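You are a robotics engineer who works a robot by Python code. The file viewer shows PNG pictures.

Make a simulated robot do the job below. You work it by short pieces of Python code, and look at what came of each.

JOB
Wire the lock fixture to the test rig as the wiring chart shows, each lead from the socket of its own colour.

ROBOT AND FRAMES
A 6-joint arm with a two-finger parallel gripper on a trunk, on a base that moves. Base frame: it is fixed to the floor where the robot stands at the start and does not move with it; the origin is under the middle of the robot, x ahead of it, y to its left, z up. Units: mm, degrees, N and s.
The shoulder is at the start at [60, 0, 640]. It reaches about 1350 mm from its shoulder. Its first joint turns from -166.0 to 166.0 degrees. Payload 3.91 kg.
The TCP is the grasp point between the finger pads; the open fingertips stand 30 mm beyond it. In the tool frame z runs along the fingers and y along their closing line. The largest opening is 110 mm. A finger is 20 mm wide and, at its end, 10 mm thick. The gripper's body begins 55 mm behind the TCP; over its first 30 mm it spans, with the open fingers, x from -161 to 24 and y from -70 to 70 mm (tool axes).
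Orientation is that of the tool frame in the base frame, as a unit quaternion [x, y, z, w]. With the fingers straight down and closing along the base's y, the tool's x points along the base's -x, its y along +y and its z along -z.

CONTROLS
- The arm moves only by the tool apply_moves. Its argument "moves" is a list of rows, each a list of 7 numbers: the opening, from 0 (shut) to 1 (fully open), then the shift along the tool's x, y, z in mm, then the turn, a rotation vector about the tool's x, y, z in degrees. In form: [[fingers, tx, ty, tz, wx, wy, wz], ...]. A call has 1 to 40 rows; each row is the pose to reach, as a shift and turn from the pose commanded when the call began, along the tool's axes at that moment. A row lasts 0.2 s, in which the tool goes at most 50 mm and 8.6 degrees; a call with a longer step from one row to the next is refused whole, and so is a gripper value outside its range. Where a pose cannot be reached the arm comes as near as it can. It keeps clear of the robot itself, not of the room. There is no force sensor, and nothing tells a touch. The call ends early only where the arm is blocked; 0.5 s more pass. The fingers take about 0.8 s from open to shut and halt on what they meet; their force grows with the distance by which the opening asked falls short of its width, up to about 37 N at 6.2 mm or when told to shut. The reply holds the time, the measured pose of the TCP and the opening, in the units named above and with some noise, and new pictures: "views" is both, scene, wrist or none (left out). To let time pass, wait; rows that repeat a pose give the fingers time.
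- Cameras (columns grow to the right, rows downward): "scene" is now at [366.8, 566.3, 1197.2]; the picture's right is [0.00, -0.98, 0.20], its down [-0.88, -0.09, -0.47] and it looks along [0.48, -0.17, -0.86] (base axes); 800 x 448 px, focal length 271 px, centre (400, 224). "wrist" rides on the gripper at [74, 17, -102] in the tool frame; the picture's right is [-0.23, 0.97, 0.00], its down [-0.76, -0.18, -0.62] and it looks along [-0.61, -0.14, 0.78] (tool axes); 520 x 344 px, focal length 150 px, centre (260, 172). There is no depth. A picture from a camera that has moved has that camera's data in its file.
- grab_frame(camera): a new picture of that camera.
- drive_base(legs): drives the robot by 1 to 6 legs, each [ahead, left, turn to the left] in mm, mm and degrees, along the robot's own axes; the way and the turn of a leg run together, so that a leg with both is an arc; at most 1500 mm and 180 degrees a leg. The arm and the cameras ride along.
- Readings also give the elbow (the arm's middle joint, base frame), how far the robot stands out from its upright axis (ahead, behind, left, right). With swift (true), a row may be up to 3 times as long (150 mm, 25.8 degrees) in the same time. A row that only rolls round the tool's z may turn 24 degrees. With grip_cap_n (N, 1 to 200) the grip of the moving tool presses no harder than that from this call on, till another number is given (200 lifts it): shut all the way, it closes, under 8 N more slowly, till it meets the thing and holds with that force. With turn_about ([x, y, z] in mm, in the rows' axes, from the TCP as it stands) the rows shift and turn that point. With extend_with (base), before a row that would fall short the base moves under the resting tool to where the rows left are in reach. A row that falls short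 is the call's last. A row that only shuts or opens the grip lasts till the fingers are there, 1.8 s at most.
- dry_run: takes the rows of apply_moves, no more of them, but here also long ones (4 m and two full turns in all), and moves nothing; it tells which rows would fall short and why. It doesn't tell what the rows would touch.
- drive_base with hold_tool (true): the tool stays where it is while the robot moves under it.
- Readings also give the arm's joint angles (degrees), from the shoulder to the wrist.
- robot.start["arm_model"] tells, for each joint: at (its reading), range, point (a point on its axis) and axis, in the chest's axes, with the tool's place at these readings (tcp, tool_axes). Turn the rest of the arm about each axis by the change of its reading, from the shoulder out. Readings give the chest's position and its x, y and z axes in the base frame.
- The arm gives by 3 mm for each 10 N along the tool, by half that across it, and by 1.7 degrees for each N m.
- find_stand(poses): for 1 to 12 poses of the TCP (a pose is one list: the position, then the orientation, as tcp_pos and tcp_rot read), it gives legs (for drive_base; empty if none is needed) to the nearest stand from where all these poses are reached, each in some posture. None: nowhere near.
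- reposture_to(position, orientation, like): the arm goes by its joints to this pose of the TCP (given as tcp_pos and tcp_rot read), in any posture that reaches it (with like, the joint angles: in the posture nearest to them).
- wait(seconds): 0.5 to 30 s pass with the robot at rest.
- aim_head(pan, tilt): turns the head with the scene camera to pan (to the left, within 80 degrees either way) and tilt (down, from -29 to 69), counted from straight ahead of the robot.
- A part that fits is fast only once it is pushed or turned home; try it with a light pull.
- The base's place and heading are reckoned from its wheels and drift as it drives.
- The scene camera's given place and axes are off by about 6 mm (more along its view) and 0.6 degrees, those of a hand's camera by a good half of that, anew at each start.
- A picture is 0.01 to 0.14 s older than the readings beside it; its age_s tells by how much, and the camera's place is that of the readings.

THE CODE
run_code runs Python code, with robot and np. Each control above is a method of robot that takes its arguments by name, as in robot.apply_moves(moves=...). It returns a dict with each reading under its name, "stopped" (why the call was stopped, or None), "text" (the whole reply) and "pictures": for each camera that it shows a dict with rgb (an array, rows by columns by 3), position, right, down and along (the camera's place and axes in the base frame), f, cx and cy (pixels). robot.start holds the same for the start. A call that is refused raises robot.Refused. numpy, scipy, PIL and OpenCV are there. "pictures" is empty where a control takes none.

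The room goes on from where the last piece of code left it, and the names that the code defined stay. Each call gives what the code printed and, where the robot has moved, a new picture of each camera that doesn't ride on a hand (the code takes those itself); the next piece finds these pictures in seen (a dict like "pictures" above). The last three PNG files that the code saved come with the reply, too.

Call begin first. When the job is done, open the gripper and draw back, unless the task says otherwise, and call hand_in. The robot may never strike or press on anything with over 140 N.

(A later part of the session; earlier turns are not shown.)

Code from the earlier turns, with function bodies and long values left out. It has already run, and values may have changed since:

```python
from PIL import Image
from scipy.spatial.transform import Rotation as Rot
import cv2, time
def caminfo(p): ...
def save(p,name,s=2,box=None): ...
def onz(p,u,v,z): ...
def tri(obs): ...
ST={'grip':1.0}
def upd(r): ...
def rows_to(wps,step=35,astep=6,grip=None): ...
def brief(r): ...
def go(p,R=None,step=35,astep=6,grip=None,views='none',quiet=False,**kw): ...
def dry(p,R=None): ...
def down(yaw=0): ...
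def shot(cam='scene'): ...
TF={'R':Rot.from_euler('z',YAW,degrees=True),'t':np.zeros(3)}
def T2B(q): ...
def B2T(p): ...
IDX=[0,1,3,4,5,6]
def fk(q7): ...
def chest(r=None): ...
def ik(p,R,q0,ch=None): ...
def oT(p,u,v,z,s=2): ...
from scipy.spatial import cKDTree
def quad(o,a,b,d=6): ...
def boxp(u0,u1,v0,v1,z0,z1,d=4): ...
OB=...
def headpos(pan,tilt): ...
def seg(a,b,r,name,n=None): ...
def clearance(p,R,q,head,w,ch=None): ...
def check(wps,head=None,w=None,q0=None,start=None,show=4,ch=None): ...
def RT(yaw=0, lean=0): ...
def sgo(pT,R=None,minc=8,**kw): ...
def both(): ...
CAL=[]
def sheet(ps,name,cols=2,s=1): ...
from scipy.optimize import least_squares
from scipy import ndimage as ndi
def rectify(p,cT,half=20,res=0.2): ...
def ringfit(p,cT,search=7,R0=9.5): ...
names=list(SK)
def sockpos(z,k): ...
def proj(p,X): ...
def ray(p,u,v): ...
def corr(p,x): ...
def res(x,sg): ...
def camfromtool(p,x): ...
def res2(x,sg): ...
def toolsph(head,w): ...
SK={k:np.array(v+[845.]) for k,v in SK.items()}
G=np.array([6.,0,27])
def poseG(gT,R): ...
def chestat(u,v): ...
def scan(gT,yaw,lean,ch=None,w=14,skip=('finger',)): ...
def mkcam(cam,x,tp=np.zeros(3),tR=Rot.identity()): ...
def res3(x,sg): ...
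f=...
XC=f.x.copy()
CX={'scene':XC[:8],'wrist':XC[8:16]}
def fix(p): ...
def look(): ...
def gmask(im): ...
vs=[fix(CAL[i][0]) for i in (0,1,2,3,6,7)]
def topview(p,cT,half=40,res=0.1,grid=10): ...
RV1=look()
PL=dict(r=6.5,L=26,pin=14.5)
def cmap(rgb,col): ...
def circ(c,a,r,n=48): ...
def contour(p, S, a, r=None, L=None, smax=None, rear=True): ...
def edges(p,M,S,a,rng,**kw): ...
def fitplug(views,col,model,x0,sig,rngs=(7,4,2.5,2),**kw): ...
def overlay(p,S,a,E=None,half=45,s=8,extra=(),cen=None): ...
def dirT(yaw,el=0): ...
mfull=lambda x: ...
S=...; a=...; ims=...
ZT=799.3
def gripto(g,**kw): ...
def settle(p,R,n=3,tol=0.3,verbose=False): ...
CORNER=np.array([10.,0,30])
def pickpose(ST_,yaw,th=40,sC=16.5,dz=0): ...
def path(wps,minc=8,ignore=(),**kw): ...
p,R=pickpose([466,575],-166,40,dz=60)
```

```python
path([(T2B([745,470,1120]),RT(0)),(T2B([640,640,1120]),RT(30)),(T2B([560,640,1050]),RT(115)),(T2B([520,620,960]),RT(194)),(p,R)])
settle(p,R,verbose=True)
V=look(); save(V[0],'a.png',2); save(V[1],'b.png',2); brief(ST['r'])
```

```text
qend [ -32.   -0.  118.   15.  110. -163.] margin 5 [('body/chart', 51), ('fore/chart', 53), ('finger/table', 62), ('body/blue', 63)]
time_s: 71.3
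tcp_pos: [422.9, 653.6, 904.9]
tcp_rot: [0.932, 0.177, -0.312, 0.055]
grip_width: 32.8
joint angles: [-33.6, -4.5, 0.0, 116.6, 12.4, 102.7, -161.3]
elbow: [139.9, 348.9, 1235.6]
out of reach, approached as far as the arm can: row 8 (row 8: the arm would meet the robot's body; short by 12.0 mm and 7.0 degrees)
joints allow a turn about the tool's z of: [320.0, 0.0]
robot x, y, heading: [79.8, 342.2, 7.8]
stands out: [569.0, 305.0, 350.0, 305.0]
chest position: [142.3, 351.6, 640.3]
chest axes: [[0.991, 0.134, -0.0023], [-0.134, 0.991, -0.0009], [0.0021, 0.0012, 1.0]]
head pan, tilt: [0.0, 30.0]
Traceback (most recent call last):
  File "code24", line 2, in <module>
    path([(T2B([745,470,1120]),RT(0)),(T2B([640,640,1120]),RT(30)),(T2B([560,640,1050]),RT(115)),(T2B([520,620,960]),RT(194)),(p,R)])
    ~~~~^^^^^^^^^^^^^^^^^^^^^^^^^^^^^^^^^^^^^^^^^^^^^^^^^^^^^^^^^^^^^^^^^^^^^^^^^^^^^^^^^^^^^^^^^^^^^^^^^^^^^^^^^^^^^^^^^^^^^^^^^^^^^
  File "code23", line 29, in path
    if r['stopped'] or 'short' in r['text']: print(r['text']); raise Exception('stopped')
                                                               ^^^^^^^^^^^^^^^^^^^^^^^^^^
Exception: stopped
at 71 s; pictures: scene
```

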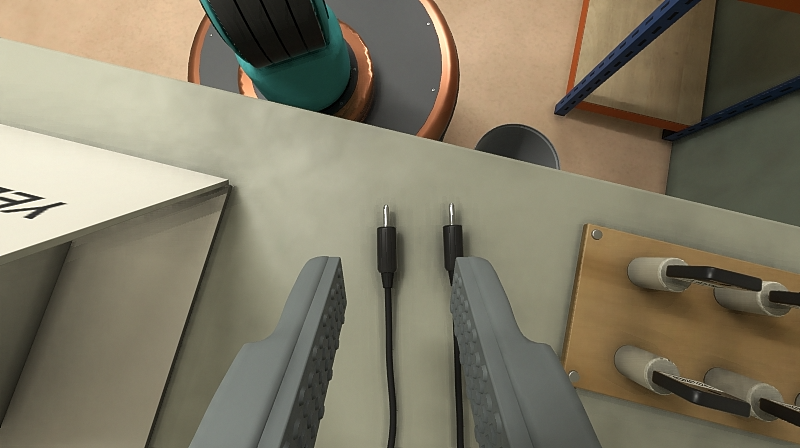

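```python
V=look()
def fit_table(V,col,x0,show='a.png',usew=True):
    model=lambda x:(T2B([x[0],x[1],x[3]]),dirT(x[2]),{})
    views=list(V) if usew else [V[0]]
    x,inf=fitplug(views,col,model,list(x0[:3])+[ZT+5.5],np.array([5,5,8,0.7]))
    S,a,_=model(x); print('plug',x,inf['n'],inf['inl'],inf['med'])
    if show: sheet([overlay(views[0],S,a,inf['E'][0],half=70,s=5)]+([overlay(views[1],S,a,inf['E'][1],half=35,s=10)] if usew else []),show)
    return x
def guess(p,sh,rear,s=1):
    a=oT(p,*sh,ZT+5.5,s); b=oT(p,*rear,ZT+5.5,s); d=a-b
    return [a[0],a[1],np.degrees(np.arctan2(d[1],d[0]))]
b2=fit_table(V,'black',guess(V[0],(386,229),(388,272)))
b1=fit_table(V,'black',guess(V[0],(452,227),(454,270)),'b.png',False)
for th in (40,43,46):
    p,R=pickpose(b2,b2[2],th); dry(p,R)
for u,v in ((186,330),(186,230),(150,230),(186,150)):
    ch=chestat(u,v); print(u,v)
    for nm,g,yaw,lean,sk in (('b2',[484,579,804.8],-166,50,0),('g1',[739,759,804.8],-158,50,0),('r1',[942,570,804.8],-90,50,0),('r2',[976,565,804.8],-90,50,0),('y2',[828,-78,804.8],88,50,0),('y1',[868,-90,804.8],88,50,0),('insY',SK['yellow']+[0,0,19],155,-40,0),('insR',SK['red']+[0,0,19],180,-40,0),('STOP',SK['STOP']+[0,0,19],0,0,0)):
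        print('  ',nm,scan(np.array(g,float),yaw,lean,ch,w=30))
```

```text
plug [ 464.51  575.75 -163.92  803.89] 68 59 0.39
plug [ 454.39  614.35 -164.77  808.25] 31 31 0.14
would fall short: row 1 (row 1: the arm would meet the robot's body; short by 74.0 mm and 13.0 degrees; no clear posture reaches the last pose from here; it does with the base 100.0 mm ahead and 0.0 to the left; it does with the tool turned by [9.0, 4.0, -12.0] degrees about the base axes; with extend_with the robot looks for a place from which the rows are in reach)
would fall short: row 1 (row 1: the arm would meet the robot's body; short by 63.0 mm and 8.0 degrees; no clear posture reaches the last pose from here; it does with the base 100.0 mm ahead and 0.0 to the left; it does with the tool turned by [9.0, 4.0, -11.0] degrees about the base axes; with extend_with the robot looks for a place from which the rows are in reach)
every row is in reach
186 330
   b2 q[-32, 3, 122, 14, 104, -165] m7 wcam/table 17 body/blue 27 fore/chart 43 body/table 46
   g1 q[-35, 31, 81, 11, 116, -167] m-1 wcam/table 17 upper/table 40 body/table 46 wrist/table 65
   r1 q[-29, 31, 82, -42, 95, 126] m20 wcam/table 17 upper/table 35 fore0/chart 38 body/table 46
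   r2 q[-27, 33, 78, -43, 96, 124] m19 wcam/table 17 upper/table 22 fore0/chart 28 upper/chart 45
   y2 q[43, 30, 83, 37, 102, -134] m13 body/tray 11 wcam/table 17 wcam/tray 22 fore0/chart 28
   y1 q[41, 34, 76, 38, 103, -132] m12 wrist/fuel 5 fore/fuel 7 wcam/table 17 fore0/chart 17
   insY q[-30, -6, 122, -45, 48, -99] m25 fore/chart 34 head/lockbox 43 wrist/chart 48 body/chart 48
   insR q[-35, -5, 121, -39, 36, -118] m26 head/blue 39 body/blue 52 head/table 58 head/lockbox 64
   STOP q[-9, 0, 109, 0, 71, 9] m38 fore/chart 25 wcam/chart 31 body/chart 32 head/ign 45
186 230
   b2 q[-40, 8, 115, 20, 103, -158] m12 wcam/table 17 fore/chart 25 body/blue 27 body/table 46
   g1 q[-40, 37, 71, 16, 120, -160] m-5 wcam/table 17 upper/table 21 fore0/chart 30 upper/chart 45
   r1 q[-34, 36, 73, -40, 101, 127] m14 fore0/chart -8 wcam/table 17 upper/table 19 upper/chart 40
   r2 q[-33, 38, 69, -41, 102, 125] m13 fore0/chart -22 upper/table 5 upper/chart 11 wcam/table 17
   y2 q[37, 24, 92, 39, 96, -133] m19 body/tray 11 wcam/table 17 wcam/tray 22 wrist/fuel 41
   y1 q[36, 28, 86, 40, 97, -130] m18 wrist/fuel 5 fore/fuel 7 wcam/table 17 wcam/fuel 25
   insY q[-39, -1, 117, -46, 54, -91] m30 fore/chart 26 head/lockbox 43 wrist/chart 48 body/chart 48
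   insR q[-43, 1, 115, -42, 41, -110] m32 head/blue 39 body/blue 52 head/table 58 fore/chart 63
   STOP q[-18, 2, 107, 0, 71, 19] m40 fore/chart 26 wcam/chart 31 body/chart 32 head/ign 45
150 230
   b2 q[-38, 10, 112, 19, 104, -159] m11 wcam/table 17 body/blue 27 fore/chart 29 body/table 46
   g1 q[-38, 40, 65, 15, 122, -161] m-7 wcam/table 17 fore0/chart 34 upper/table 34 upper/chart 46
   r1 q[-33, 39, 68, -41, 102, 125] m13 fore0/chart -11 wcam/table 17 upper/table 32 upper/chart 38
   r2 q[-31, 42, 63, -42, 103, 122] m12 fore0/chart -26 upper/chart 7 upper/table 15 wcam/table 17
   y2 q[36, 27, 88, 40, 96, -130] m19 body/tray 11 wcam/table 17 wcam/tray 22 wrist/fuel 41
   y1 q[35, 31, 82, 41, 98, -128] m17 wrist/fuel 5 fore/fuel 7 wcam/table 17 wcam/fuel 25
   insY q[-37, 2, 114, -46, 53, -93] m33 fore/chart 28 head/lockbox 43 wrist/chart 48 body/chart 48
   insR q[-41, 3, 112, -41, 40, -112] m35 head/blue 39 body/blue 52 head/table 58 head/lockbox 64
   STOP q[-17, 6, 103, 0, 71, 17] m44 fore/chart 25 wcam/chart 31 body/chart 32 head/ign 45
186 150
   b2 q[-45, 13, 109, 24, 102, -153] m13 fore/chart 13 wcam/table 17 body/blue 27 body/table 46
   g1 q[-43, 43, 60, 19, 123, -155] m-8 fore0/chart -8 upper/table 3 upper/chart 10 wcam/table 17
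   r1 q[-38, 41, 64, -39, 107, 128] m8 fore0/chart -48 upper/table 4 upper/chart 9 wcam/table 17
   r2 q[-37, 44, 59, -40, 108, 125] m7 fore0/chart -58 upper/chart -21 upper/table -10 wcam/table 17
   y2 q[32, 20, 98, 41, 92, -131] m23 body/tray 11 wcam/table 17 wcam/tray 22 wrist/fuel 41
   y1 q[32, 24, 93, 42, 93, -129] m22 wrist/fuel 5 fore/fuel 7 wcam/table 17 wcam/fuel 25
   insY q[-45, 4, 111, -45, 58, -87] m36 fore/chart 19 head/lockbox 43 wrist/chart 48 body/chart 48
   insR q[-49, 6, 109, -43, 45, -105] m38 head/blue 39 body/blue 52 fore/chart 54 head/table 58
   STOP q[-25, 5, 104, 0, 71, 25] m43 fore/chart 28 wcam/chart 31 body/chart 32 head/ign 45
at 72 s; pictures: scene, a.png, b.png
```

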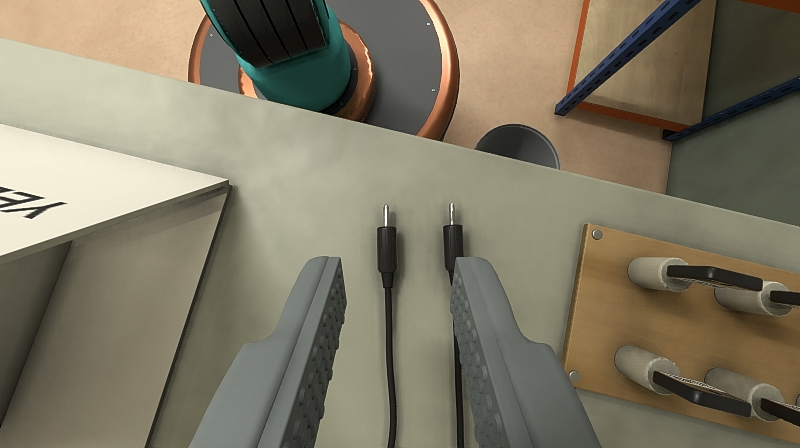

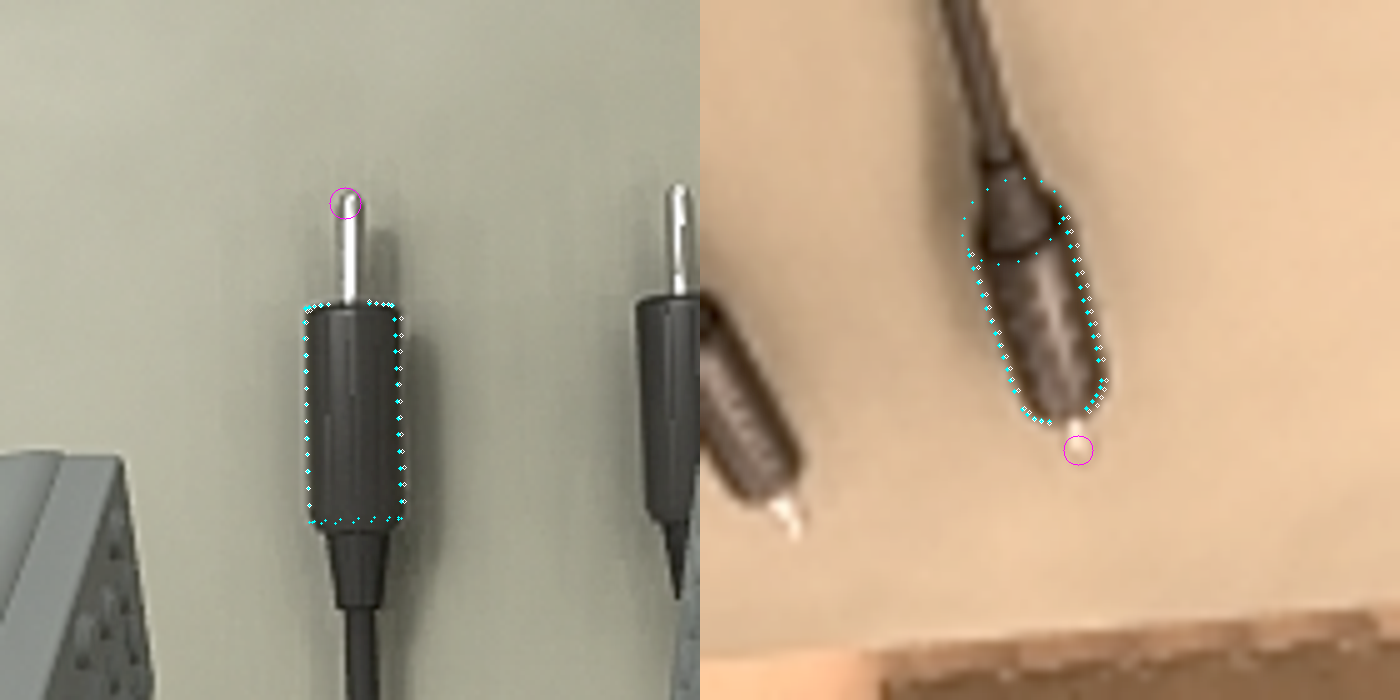

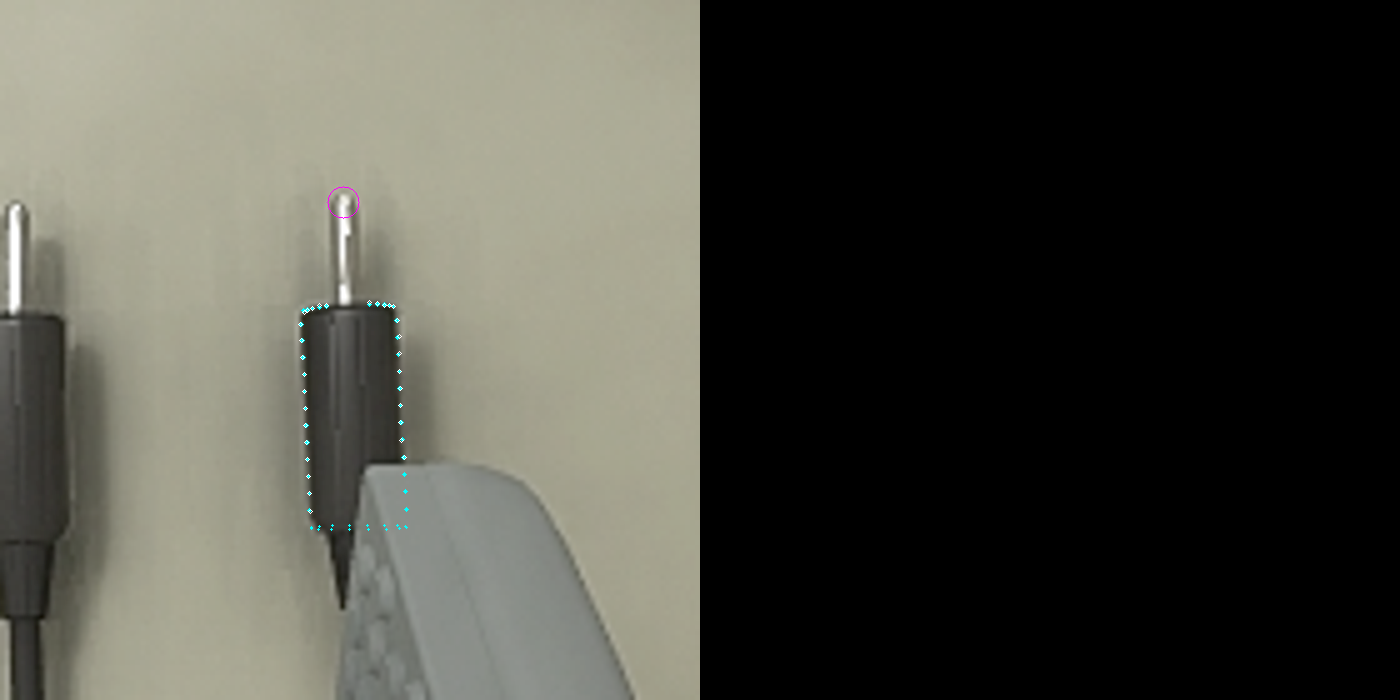

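```python
gripto(0.24)
b2[2]=-165
TH=46
p,R=pickpose(b2,b2[2],TH,sC=17.5,dz=14)
path([(p,R)],ignore=('finger',))
settle(p,R,verbose=True)
V=look(); b2=fit_table(V,'black',b2); brief(ST['r'])
print('corner',B2T(ST['p']+ST['R'].apply(CORNER)))
```

```text
qend [ -33.   -0.  122.   13.  101. -164.] margin 8 [('body/blue', 46), ('wcam/table', 47), ('body/keys', 49), ('fore/chart', 54)]
  err [ 0.94  0.55 -1.87] 0.64
  err [-0.36 -0.89  0.33] 0.25
  err [-0.71 -0.54  0.73] 0.64
plug [ 464.38  575.41 -163.63  804.99] 68 51 0.47
t 75.6 p [414.1, 641.9, 842.1] rot [0.909, 0.179, -0.368, 0.077] w 26.8 q [-33.1, -0.9, 0.0, 121.9, 12.6, 101.2, -163.8] stopped None
corner [481.14 578.58 813.62]
at 76 s; pictures: scene, a.png
```

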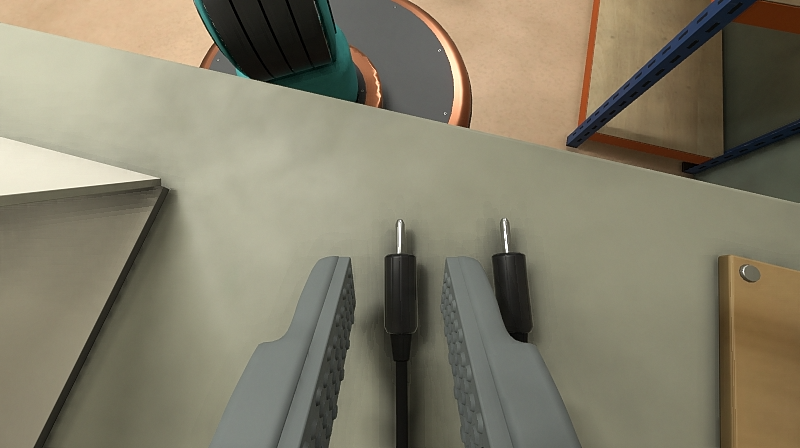

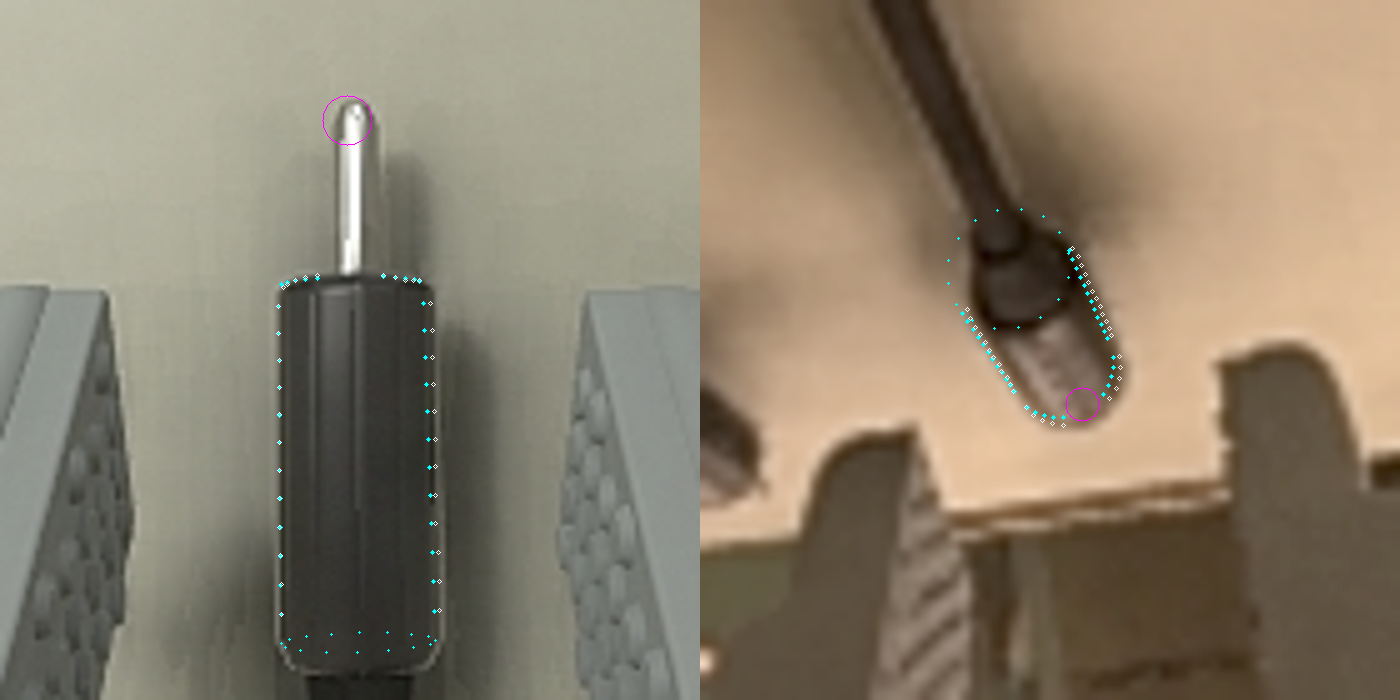

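```python
def step(d,rv=(0,0,0),n=1,hold=0,**kw):
    rows=[[ST['grip']]+(np.array(d,float)*(i+1)/n).tolist()+(np.array(rv,float)*(i+1)/n).tolist() for i in range(n)]
    rows+=[rows[-1]]*hold
    return upd(robot.apply_moves(moves=rows,views='none',**kw))
p0,R0=ST['p'].copy(),ST['R']
for d in [(0,0,0),(0,0,0),(0,.5,0),(0,.5,0),(0,.5,0),(0,.5,0),(0,-.5,0),(0,-.5,0),(0,-.5,0),(0,-.5,0),(-.5,0,0),(-.5,0,0),(-.5,0,0),(-.5,0,0),(.5,0,0),(.5,0,0),(.5,0,0),(.5,0,0)]:
    r=step(d,hold=1); print(d,R0.inv().apply(ST['p']-p0),np.degrees((R0.inv()*ST['R']).as_rotvec()),ST['q'])
```

```text
(0, 0, 0) [0. 0. 0.] [0. 0. 0.] [-33.1, -0.9, 0.0, 121.9, 12.6, 101.2, -163.8]
(0, 0, 0) [0. 0. 0.] [0. 0. 0.] [-33.1, -0.9, 0.0, 121.9, 12.6, 101.2, -163.8]
(0, 0.5, 0) [0.1  0.45 0.05] [0. 0. 0.] [-33.0, -0.9, 0.0, 121.9, 12.6, 101.2, -163.9]
(0, 0.5, 0) [-1.13  0.43  1.11] [0. 0. 0.] [-33.0, -0.9, 0.0, 122.0, 12.5, 101.2, -163.9]
(0, 0.5, 0) [-1.04  0.87  1.16] [0. 0. 0.] [-32.9, -0.9, 0.0, 122.0, 12.5, 101.2, -164.0]
(0, 0.5, 0) [0.52 1.44 0.77] [0. 0. 0.] [-32.9, -0.9, 0.0, 122.0, 12.5, 101.2, -164.0]
(0, -0.5, 0) [0.52 1.44 0.77] [0. 0. 0.] [-32.9, -0.9, 0.0, 122.0, 12.5, 101.2, -164.0]
(0, -0.5, 0) [0.48 1.31 0.81] [0. 0. 0.] [-32.9, -0.9, 0.0, 122.0, 12.5, 101.2, -164.0]
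(0, -0.5, 0) [0.5  0.42 0.92] [0. 0. 0.] [-32.9, -0.9, 0.0, 122.0, 12.5, 101.1, -163.9]
(0, -0.5, 0) [0.13 0.52 1.69] [0. 0. 0.] [-33.0, -1.0, 0.0, 122.0, 12.6, 101.2, -163.8]
(-0.5, 0, 0) [0.45 0.18 1.66] [0. 0. 0.] [-33.1, -0.9, 0.0, 122.0, 12.6, 101.2, -163.8]
(-0.5, 0, 0) [-0.6   0.69  0.73] [0. 0. 0.] [-33.0, -1.0, 0.0, 122.0, 12.6, 101.3, -163.8]
(-0.5, 0, 0) [-0.41 -0.83  0.95] [0. 0. 0.] [-33.1, -1.0, 0.0, 122.0, 12.6, 101.2, -163.8]
(-0.5, 0, 0) [-0.29 -0.48  0.97] [0. 0. 0.] [-33.1, -1.1, 0.0, 122.1, 12.6, 101.2, -163.8]
(0.5, 0, 0) [-0.38 -0.42  1.06] [0. 0. 0.] [-33.1, -1.1, 0.0, 122.1, 12.6, 101.2, -163.8]
(0.5, 0, 0) [-0.38 -0.42  1.06] [0. 0. 0.] [-33.1, -1.1, 0.0, 122.1, 12.6, 101.2, -163.8]
(0.5, 0, 0) [-0.36  0.4   0.49] [0. 0. 0.] [-33.0, -1.0, 0.0, 122.0, 12.6, 101.3, -163.9]
(0.5, 0, 0) [-0.28 -0.06  1.39] [0. 0. 0.] [-33.0, -0.9, 0.0, 122.1, 12.6, 101.1, -163.9]
at 85 s; pictures: scene
```

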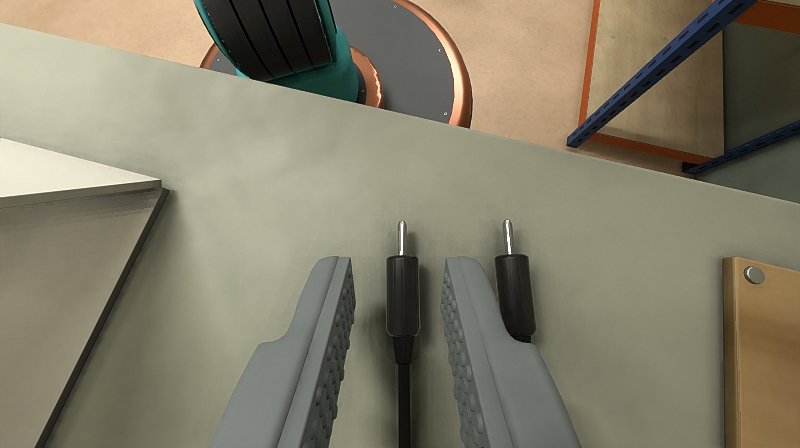

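```python
def roi(p): return np.float32(p['rgb'][205:275,370:435].mean(2))
ref=roi(shot()); win=cv2.createHanningWindow(ref.shape[::-1],cv2.CV_32F)
for d in [(0,.5,0),(0,.5,0),(0,.5,0),(0,-.5,0),(0,-.5,0),(0,-.5,0),(-.5,0,0),(-.5,0,0),(-.5,0,0),(.5,0,0),(.5,0,0),(.5,0,0)]:
    r=step(d,hold=1); im=roi(shot()); Wm=np.eye(2,3,dtype=np.float32)
    cc,Wm=cv2.findTransformECC(ref,im,Wm,cv2.MOTION_TRANSLATION); print(d,Wm[:,2]/2.72)
```

```text
(0, 0.5, 0) [0.05 0.01]
(0, 0.5, 0) [ 1.3  -1.06]
(0, 0.5, 0) [ 1.51 -0.97]
(0, -0.5, 0) [0.82 0.19]
(0, -0.5, 0) [ 0.42 -0.8 ]
(0, -0.5, 0) [ 0.38 -0.8 ]
(-0.5, 0, 0) [-0.28  0.22]
(-0.5, 0, 0) [0.07 0.26]
(-0.5, 0, 0) [-0.3   1.12]
(0.5, 0, 0) [-0.31  1.28]
(0.5, 0, 0) [-0.91  0.18]
(0.5, 0, 0) [-0.52 -0.84]
at 92 s; pictures: scene
```

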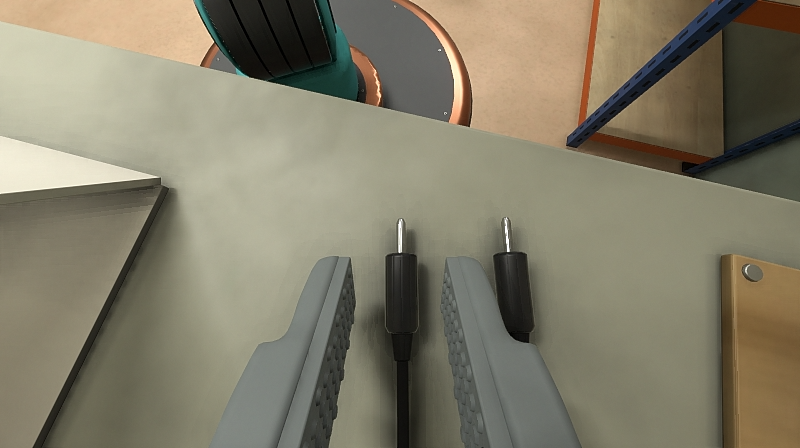

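```python
def resync(n=5):
    P=[];Q=[]
    for i in range(n):
        rows=[[ST['grip'],0,0,-1.5,0,0,0],[ST['grip'],0,0,0,0,0,0],[ST['grip'],0,0,0,0,0,0]]
        upd(robot.apply_moves(moves=rows,views='none')); P.append(ST['p']);Q.append(ST['R'])
    ST['cp']=np.mean(P,0); ST['cR']=Rot.concatenate(Q).mean(); return np.std(P,0)
def rows_to(wps,step=35,astep=6,grip=None):
    p0,R0=ST['cp'],ST['cR']; rows=[]; pp,Rp=p0,R0
    g=ST['grip'] if grip is None else grip
    for p,R in wps:
        p=np.array(p,float); R=Rp if R is None else R
        rv=(Rp.inv()*R).as_rotvec()
        n=max(1,int(np.ceil(max(np.linalg.norm(p-pp)/step,np.degrees(np.linalg.norm(rv))/astep))))
        for i in range(1,n+1):
            pi=pp+(p-pp)*i/n; Ri=Rp*Rot.from_rotvec(rv*i/n)
            rows.append([g]+R0.inv().apply(pi-p0).tolist()+np.degrees((R0.inv()*Ri).as_rotvec()).tolist())
        pp,Rp=p,R
    return rows
def go(p,R=None,step=35,astep=6,grip=None,quiet=True,blend=None,**kw):
    p=np.array(p,float); R=ST['cR'] if R is None else R
    if grip is not None: ST['grip']=grip
    dist=np.linalg.norm(p-ST['cp'])+200*(ST['cR'].inv()*R).magnitude()
    while True:
        rows=rows_to([(p,R)],step,astep); last=len(rows)<=39; rows=rows[:39]; rows.append(rows[-1])
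        r=upd(robot.apply_moves(moves=rows,views='none',**kw))
        if r['stopped'] or 'short' in r['text']:
            ST['cp'],ST['cR']=ST['p'].copy(),ST['R']; print(r['text']); raise Exception('stopped')
        ST['cp']=ST['cp']+ST['cR'].apply(rows[-1][1:4]); ST['cR']=ST['cR']*Rot.from_rotvec(np.radians(rows[-1][4:7]))
        if last: break
    a=blend if blend is not None else (0.6 if dist>100 else 0.3 if dist>12 else 0.12)
    ST['err']=B2T(ST['p'])-B2T(ST['cp'])
    ST['cp']=ST['cp']+a*(ST['p']-ST['cp']); ST['cR']=ST['cR']*Rot.from_rotvec(min(a,0.2)*(ST['cR'].inv()*ST['R']).as_rotvec())
    if not quiet: brief(r)
    return r
def rel(dT,**kw): return go(ST['cp']+TF['R'].apply(np.array(dT,float)),**kw)
def cornerT(): return B2T(ST['p']+ST['R'].apply(CORNER))
print(resync())
PL.update(r=5.75,L=27,pin=15)
V=look(); b2=fit_table(V,'black',b2,None)
for dz in (5,2,0.5,-0.5,-1.5):
    p,R=pickpose(b2,b2[2],TH,sC=17.5,dz=dz); go(p,R,step=5,blend=0.3 if dz>3 else 0); print(dz,cornerT(),ST['err'])
V=look(); save(V[1],'b.png',5,(160,70,360,200))
```

```text
[1.23 0.46 0.81]
plug [ 463.75  576.07 -163.74  803.27] 67 58 0.33
5 [480.2  579.47 804.09] [-0.51 -1.57 -0.13]
2 [480.83 580.34 801.4 ] [ 0.12 -0.65  0.17]
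0.5 [479.82 581.08 799.6 ] [-0.9   0.09 -0.13]
-0.5 [479.78 581.11 799.53] [-0.88  0.19  0.77]
-1.5 [479.78 581.11 799.53] [-0.88  0.19  1.77]
at 99 s; pictures: scene, b.png
```

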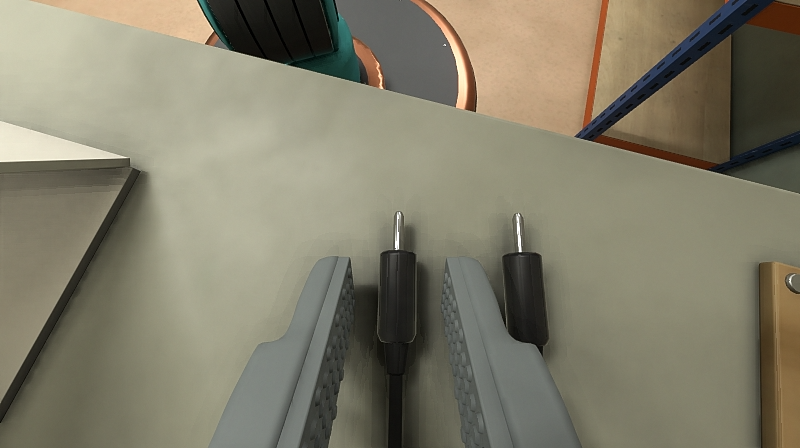

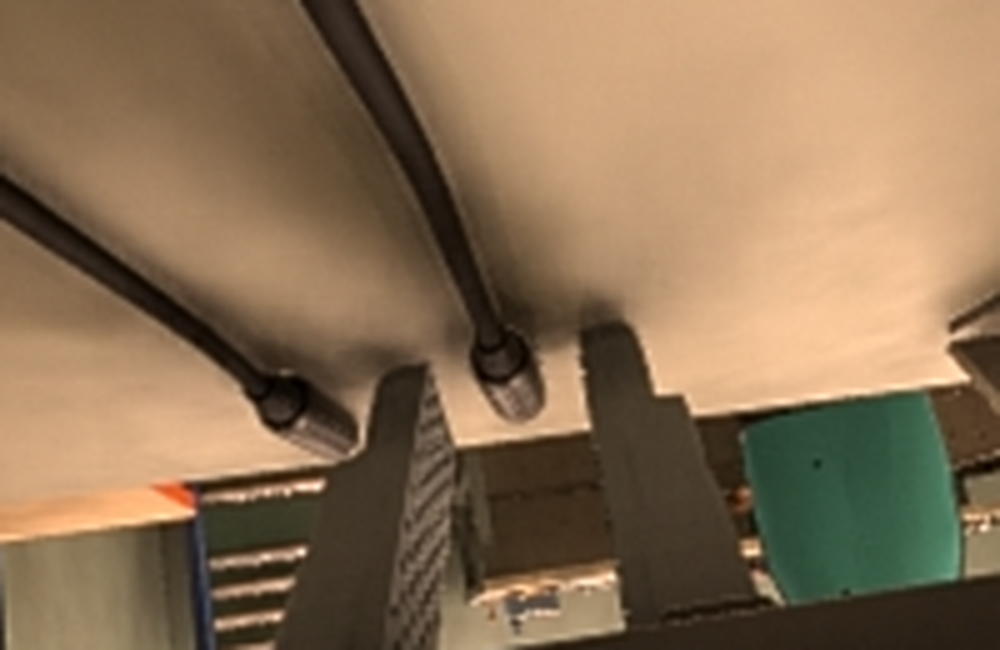

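```python
ZT=799.5
p,R=pickpose(b2,b2[2],TH,sC=17.5,dz=-0.3); go(p,R,blend=0)
r=gripto(0.0); print('width',ST['w'],cornerT()); Rpick=ST['R']
V0=look()
rel([0,0,30],step=10); print('width',ST['w'])
V=look()
def toolcams(V):
    out=[]
    for p in V:
        q=mkcam(p['cam'],CX[p['cam']]); q.update(rgb=p['rgb'],cam=p['cam']); out.append(q)
    return out
def mhand(x):
    th,ph=np.radians(x[3]),np.radians(x[4])
    return np.array(x[:3]),np.array([-np.sin(th)*np.cos(ph),np.sin(ph),np.cos(th)*np.cos(ph)]),{}
def hand0(th,sC,h=5.7):
    t=np.radians(th); a=np.array([-np.sin(t),0,np.cos(t)]); up=np.array([-np.cos(t),0,-np.sin(t)])
    return np.r_[CORNER+h*up+sC*a,th,0]
H=hand0(TH,17.5); S,a,_=mhand(H); print(H)
T0=toolcams(V0);T1=toolcams(V)
sheet([overlay(T0[0],S,a,half=80,s=4),overlay(T0[1],S,a,half=32,s=10),overlay(T1[0],S,a,half=80,s=4),overlay(T1[1],S,a,half=32,s=10)],'a.png')
```

```text
width 10.6 [481.37 580.67 800.7 ]
time_s: 102.1
tcp_pos: [412.0, 644.5, 850.5]
tcp_rot: [0.909, 0.193, -0.363, 0.077]
grip_width: 10.7
joint angles: [-33.6, -1.3, 0.0, 121.3, 12.1, 101.8, -164.7]
elbow: [167.2, 371.4, 1237.2]
out of reach, approached as far as the arm can: row 3 (row 3: the arm would meet the robot's body; short by 9.0 mm and 0.0 degrees)
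joints allow a turn about the tool's z of: [320.0, 0.0]
robot x, y, heading: [79.8, 342.1, 7.8]
stands out: [575.0, 305.0, 356.0, 305.0]
chest position: [142.4, 351.6, 640.3]
chest axes: [[0.991, 0.134, -0.0024], [-0.134, 0.991, -0.001], [0.0022, 0.0013, 1.0]]
head pan, tilt: [0.0, 30.0]
Traceback (most recent call last):
  File "code30", line 6, in <module>
    rel([0,0,30],step=10); print('width',ST['w'])
    ~~~^^^^^^^^^^^^^^^^^^
  File "code29", line 36, in rel
    def rel(dT,**kw): return go(ST['cp']+TF['R'].apply(np.array(dT,float)),**kw)
                             ~~^^^^^^^^^^^^^^^^^^^^^^^^^^^^^^^^^^^^^^^^^^^^^^^^^
  File "code29", line 28, in go
    ST['cp'],ST['cR']=ST['p'].copy(),ST['R']; print(r['text']); raise Exception('stopped')
                                                                ^^^^^^^^^^^^^^^^^^^^^^^^^^
Exception: stopped
at 102 s; pictures: scene
```

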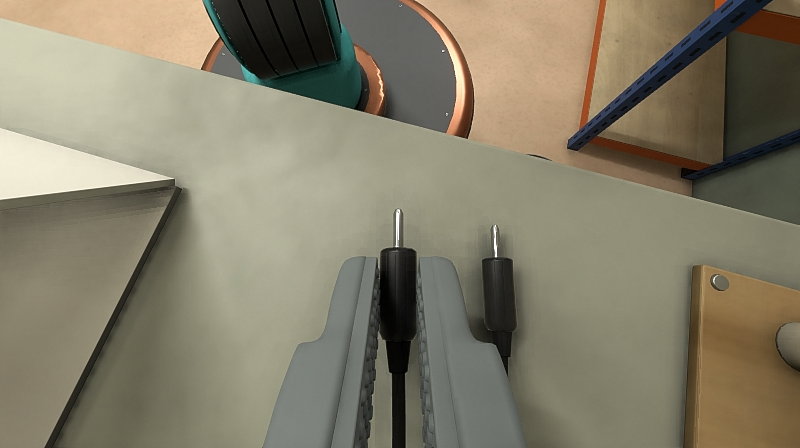

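```python
def toolcams(V):
    out=[]
    for p in V:
        q=mkcam(p['cam'],CX[p['cam']]); q.update(rgb=p['rgb'],cam=p['cam']); out.append(q)
    return out
def mhand(x):
    th,ph=np.radians(x[3]),np.radians(x[4])
    return np.array(x[:3]),np.array([-np.sin(th)*np.cos(ph),np.sin(ph),np.cos(th)*np.cos(ph)]),{}
def hand0(th,sC,h=5.7):
    t=np.radians(th); a=np.array([-np.sin(t),0,np.cos(t)]); up=np.array([-np.cos(t),0,-np.sin(t)])
    return np.r_[CORNER+h*up+sC*a,th,0]
path([(T2B([520,585,900]),RT(190,10))])
V=look()
H=hand0(TH,17.5); S,a,_=mhand(H); print(H,ST['w'])
T0=toolcams(V0);T1=toolcams(V)
sheet([overlay(T0[0],S,a,half=90,s=4),overlay(T0[1],S,a,half=30,s=12),overlay(T1[0],S,a,half=90,s=4),overlay(T1[1],S,a,half=30,s=12)],'a.png')
```

```text
qend [ -35.  -12.  121.    4.   81. -155.] margin 9 [('finger/table', 33), ('body/chart', 46), ('body/keys', 58), ('fore/chart', 63)]
[-6.55  0.   38.06 46.    0.  ] 10.6
at 104 s; pictures: scene, a.png
```

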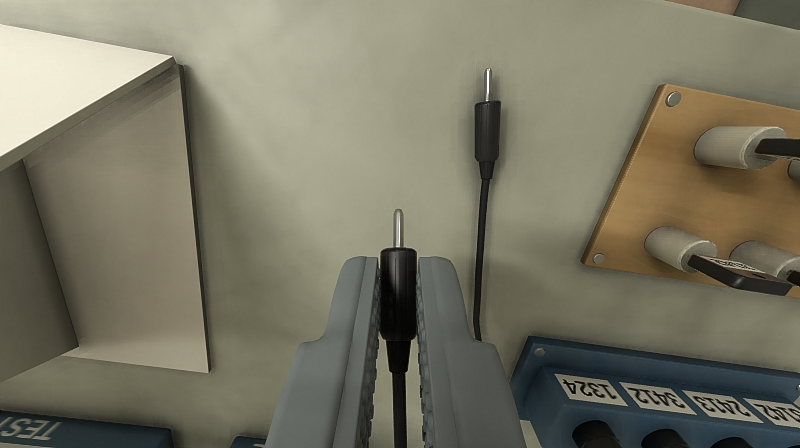

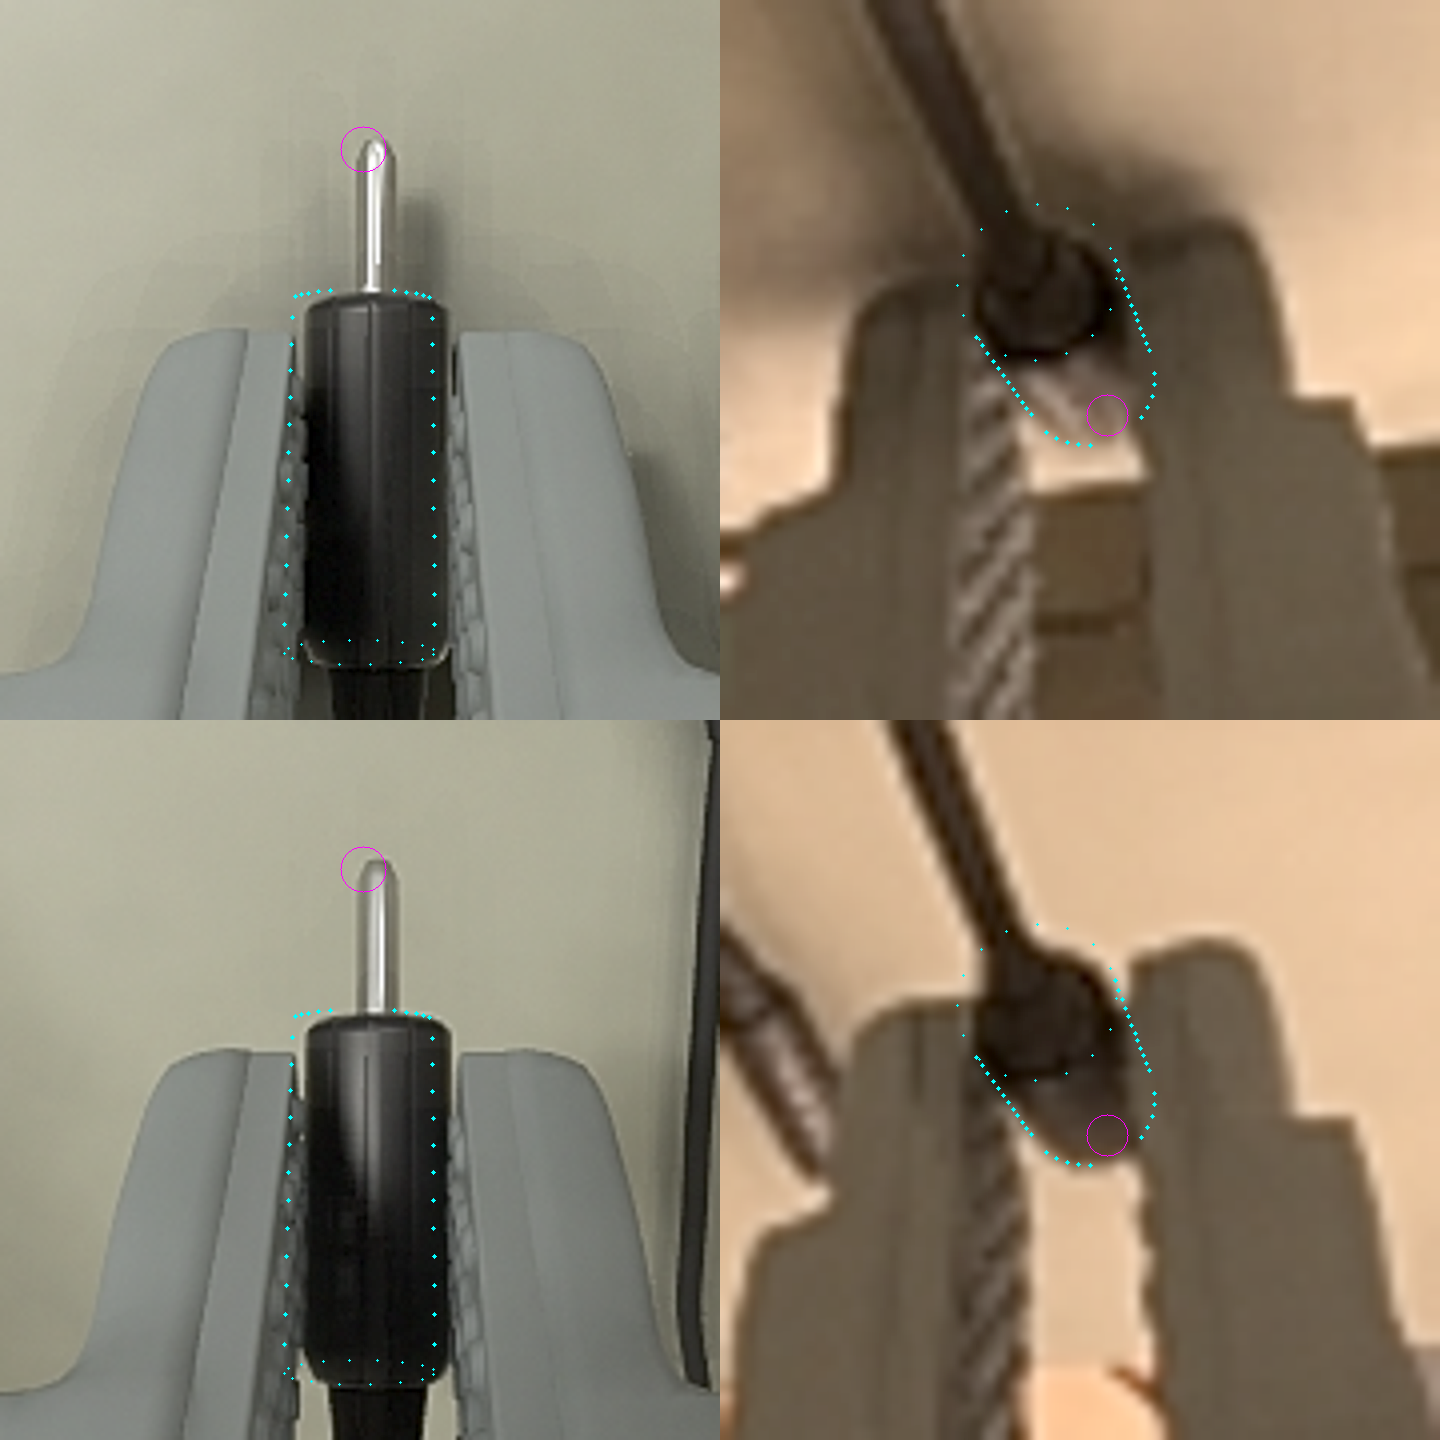

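```python
def fithand(V,col,H0,sig=(0.5,2,0.5,1,0.7),smax=22):
    T=toolcams(V); x,inf=fitplug([T[0]],col,mhand,H0,np.array(sig),rngs=(5,3,2),smax=smax)
    return x,inf,T
H0=H.copy(); H0[1]=-1.1
H,inf,T=fithand(V,'black',H0); print(H,inf['n'],inf['inl'],inf['med'])
def tipH(H):
    S,a,_=mhand(H); return S+a*PL['pin']
def inspose(sockT,yaw,H,dz):
    R=RT(yaw,-H[3]); return T2B(np.array(sockT)+[0,0,dz])-R.apply(tipH(H)),R
for yaw in (175,165,155,145):
    print(yaw,end=' '); p,R=inspose(SK['black'],yaw,H,-15); print(scan(B2T(p+R.apply(G)),yaw,-H[3],w=16,skip=()))
```

```text
[-6.15 -1.36 37.71 45.69 -0.  ] 34 30 0.39
175 q[-30, -9, 127, -50, 33, -108] m20 finger/lockbox 2 finger/lock 16 fore/chart 28 wrist/chart 33
165 q[-33, -7, 125, -54, 41, -96] m22 finger/lockbox 2 finger/lock 14 head/table 44 finger/table 48
155 q[-35, -5, 123, -54, 50, -88] m24 finger/lockbox 2 finger/lock 12 head/lockbox 38 head/table 44
145 q[-36, -2, 120, -53, 58, -80] m27 finger/lockbox 3 finger/lock 10 head/lockbox 25 head/blue 36
at 104 s; pictures: none, as the robot has not moved
```

```python
YI=168
p,R=inspose(SK['black'],YI,H,20)
path([(T2B([600,590,960]),RT(178,-15)),(p+[0,0,40],R),(p,R)],step=25)
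def sockfix(V,keys,verbose=True,search=4):
    # correction of the measured tool position from the rings seen; returns d with true_tool = measured + d (table frame)
    obs=[]
    for p in V:
        for k in keys:
            uv=proj(p,T2B(SK[k]))
            if not(8<uv[0]<2*p['cx']-8 and 8<uv[1]<2*p['cy']-8): continue
            try: f=ringfit(p,SK[k],search=search)
            except Exception: f=None
            if f and f['sc']>0.3 and f['inl']>0.5 and abs(f['r']-9.5)<0.45:
                obs.append((p,k,f))
                if verbose: print('  ',p['cam'],k,(f['T']-SK[k])[:2],'r %.2f inl %.2f'%(f['r'],f['inl']))
    tp=V[0]['tp']
    def rs(x):
        out=[]; Rx=Rot.from_rotvec(np.radians(x[3:]))
        for p,k,f in obs:
            X=tp+Rx.inv().apply(T2B(SK[k]-x[:3])-tp)
            out+=list((proj(p,X)-f['uv'])/(0.3 if p['cam']=='scene' else 0.35))
        return np.r_[out,x[:3]/[2,2,1.2],x[3:]/0.25]
    f=least_squares(rs,np.zeros(6),loss='soft_l1')
    if verbose: print('  fix',f.x,'n',len(obs),'rms',np.sqrt(np.mean(f.fun[:-6]**2)) if obs else None)
    return f.x,len(obs)
LOCK=['red','green','black','yellow']; RIG=['STOP','BATTERY','HORN','IGNITION','EARTH','LIGHTS']
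def measure(sock,col,keys,name='a.png',refit=True,verbose=True):
    global H,V
    V=look(); x,n=sockfix(V,keys,verbose)
    if refit:
        Hn,inf,T=fithand(V,col,H); 
        if verbose: print('  hand',Hn,inf['inl'],'w',ST['w'])
    else: Hn=H; T=toolcams(V)
    Rx=Rot.from_rotvec(np.radians(x[3:])); Rt=Rx*ST['R']
    tip=B2T(ST['p']+Rt.apply(tipH(Hn)))+x[:3]; off=tip-SK[sock]
    offc=off+(B2T(ST['cp']+ST['cR'].apply(tipH(Hn)))-B2T(ST['p']+ST['R'].apply(tipH(Hn))))
    hole=Rt.inv().apply(T2B(SK[sock]-x[:3])-ST['p']); S,a,_=mhand(Hn)
    print('tip-hole',off,'commanded',offc,'axis',TF['R'].inv().apply(Rt.apply(a)))
    if name: sheet([overlay(T[0],S,a,half=100,s=4,extra=[hole],cen=proj(T[0],tipH(Hn))),overlay(T[1],S,a,half=50,s=8,extra=[hole])],name)
    return off,offc,Hn
off,offc,Hn=measure('black','black',LOCK+['STOP'])
```

```text
qend [ -32.   -9.  123.  -49.   41. -104.] margin 20 [('finger/lock', 20), ('body/chart', 29), ('finger/lockbox', 38), ('wrist/chart', 47)]
   scene red [2.24 2.39] r 9.71 inl 1.00
   scene green [1.9  1.59] r 9.65 inl 0.98
   scene black [1.61 0.86] r 9.60 inl 0.97
   scene yellow [1.29 0.27] r 9.61 inl 0.97
   scene STOP [-0.37 -0.99] r 9.59 inl 0.89
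   wrist red [-0.13 -0.78] r 9.42 inl 1.00
   wrist yellow [-0.11 -0.55] r 9.35 inl 1.00
   wrist STOP [-1.07 -0.93] r 9.26 inl 0.97
  fix [ 0.33 -1.44 -0.98 -0.02  0.    0.57] n 8 rms 2.0644187867913044
  hand [-5.87 -1.73 37.91 44.93 -1.7 ] 27 w 10.6
tip-hole [-0.72 -1.52 17.94] commanded [ 0.53 -0.83 18.72] axis [ 0.01  0.03 -1.  ]
at 109 s; pictures: scene, a.png
```

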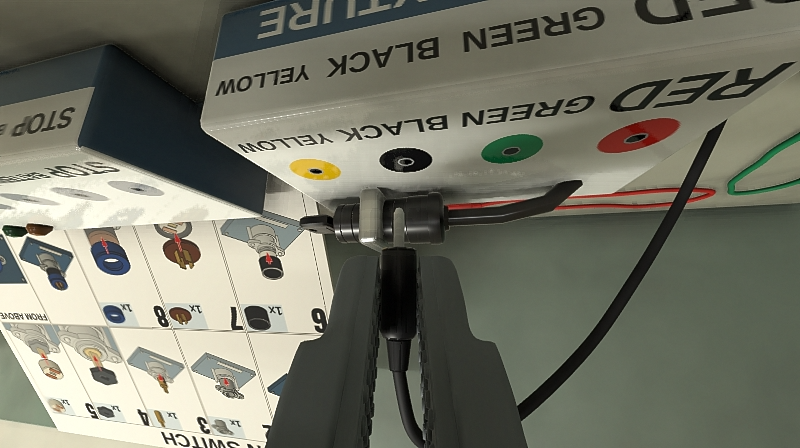

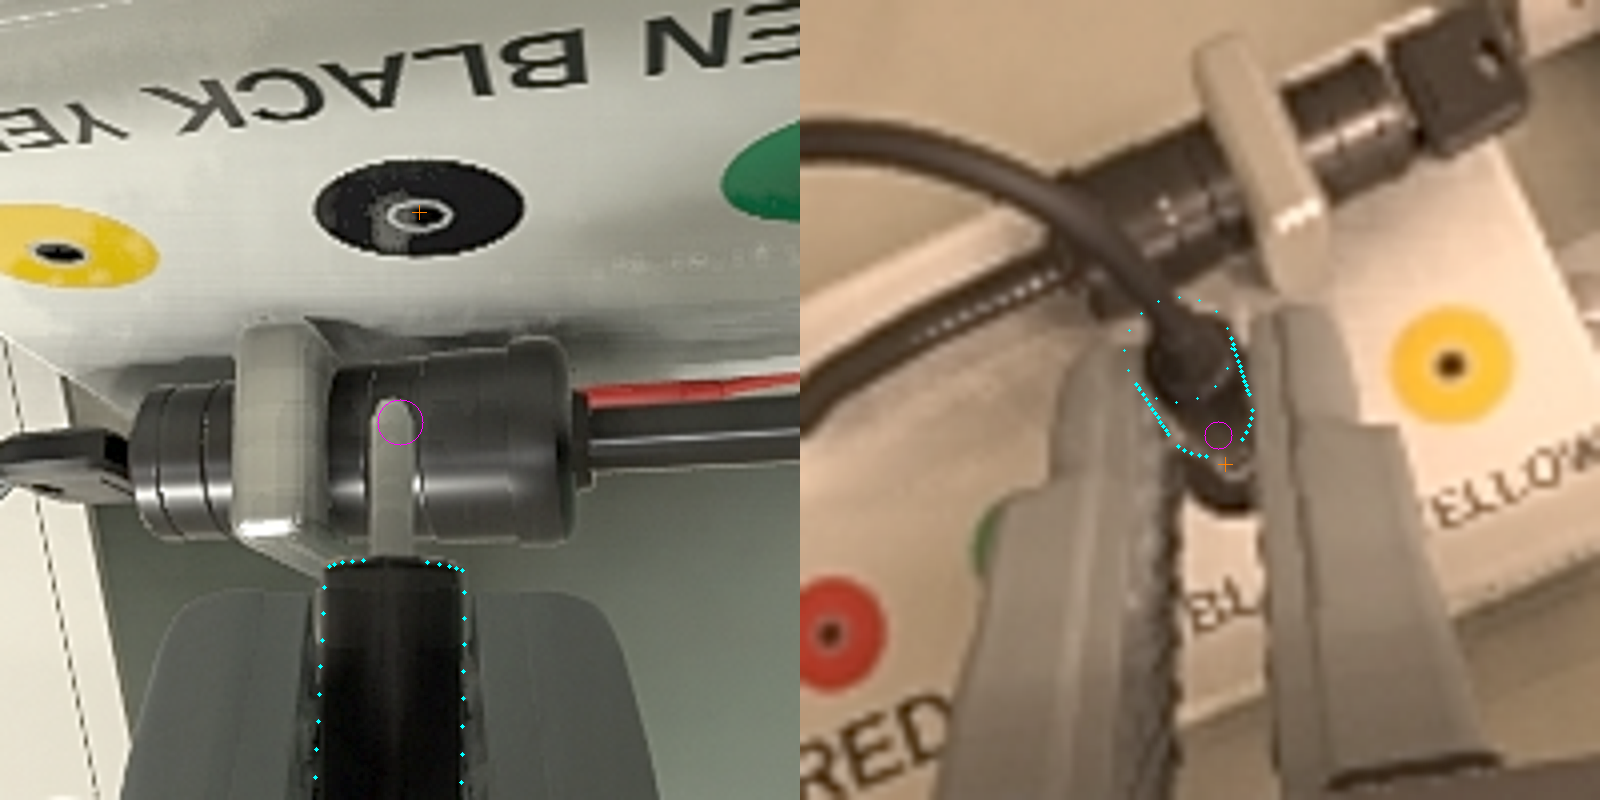

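```python
for i,k in enumerate(RIG): SK[k]=np.array([750.1,418.9-36*i,843.7])
off,offc,_=measure('black','black',LOCK,None,refit=False,verbose=False)
rel(np.array([0,0,4])-offc,step=6)
off,offc,_=measure('black','black',LOCK,refit=False)
```

```text
tip-hole [-1.77 -2.07 18.06] commanded [-0.51 -1.39 18.74] axis [-0. -0. -1.]
   scene red [3.89 2.18] r 9.92 inl 0.99
   scene green [3.53 0.54] r 9.85 inl 0.94
   scene black [ 3.16 -0.98] r 9.82 inl 0.93
   scene yellow [ 2.74 -2.33] r 9.79 inl 0.90
   wrist red [-0.41 -1.91] r 9.41 inl 1.00
   wrist green [-0.61 -2.03] r 9.65 inl 0.60
   wrist yellow [-0.37 -1.9 ] r 9.39 inl 0.99
  fix [ 0.35  0.28 -1.32 -0.13 -0.    0.17] n 7 rms 2.2736274577361506
tip-hole [-0.8  -0.6   3.94] commanded [0.05 0.76 3.72] axis [-0.  0. -1.]
at 111 s; pictures: scene, a.png
```

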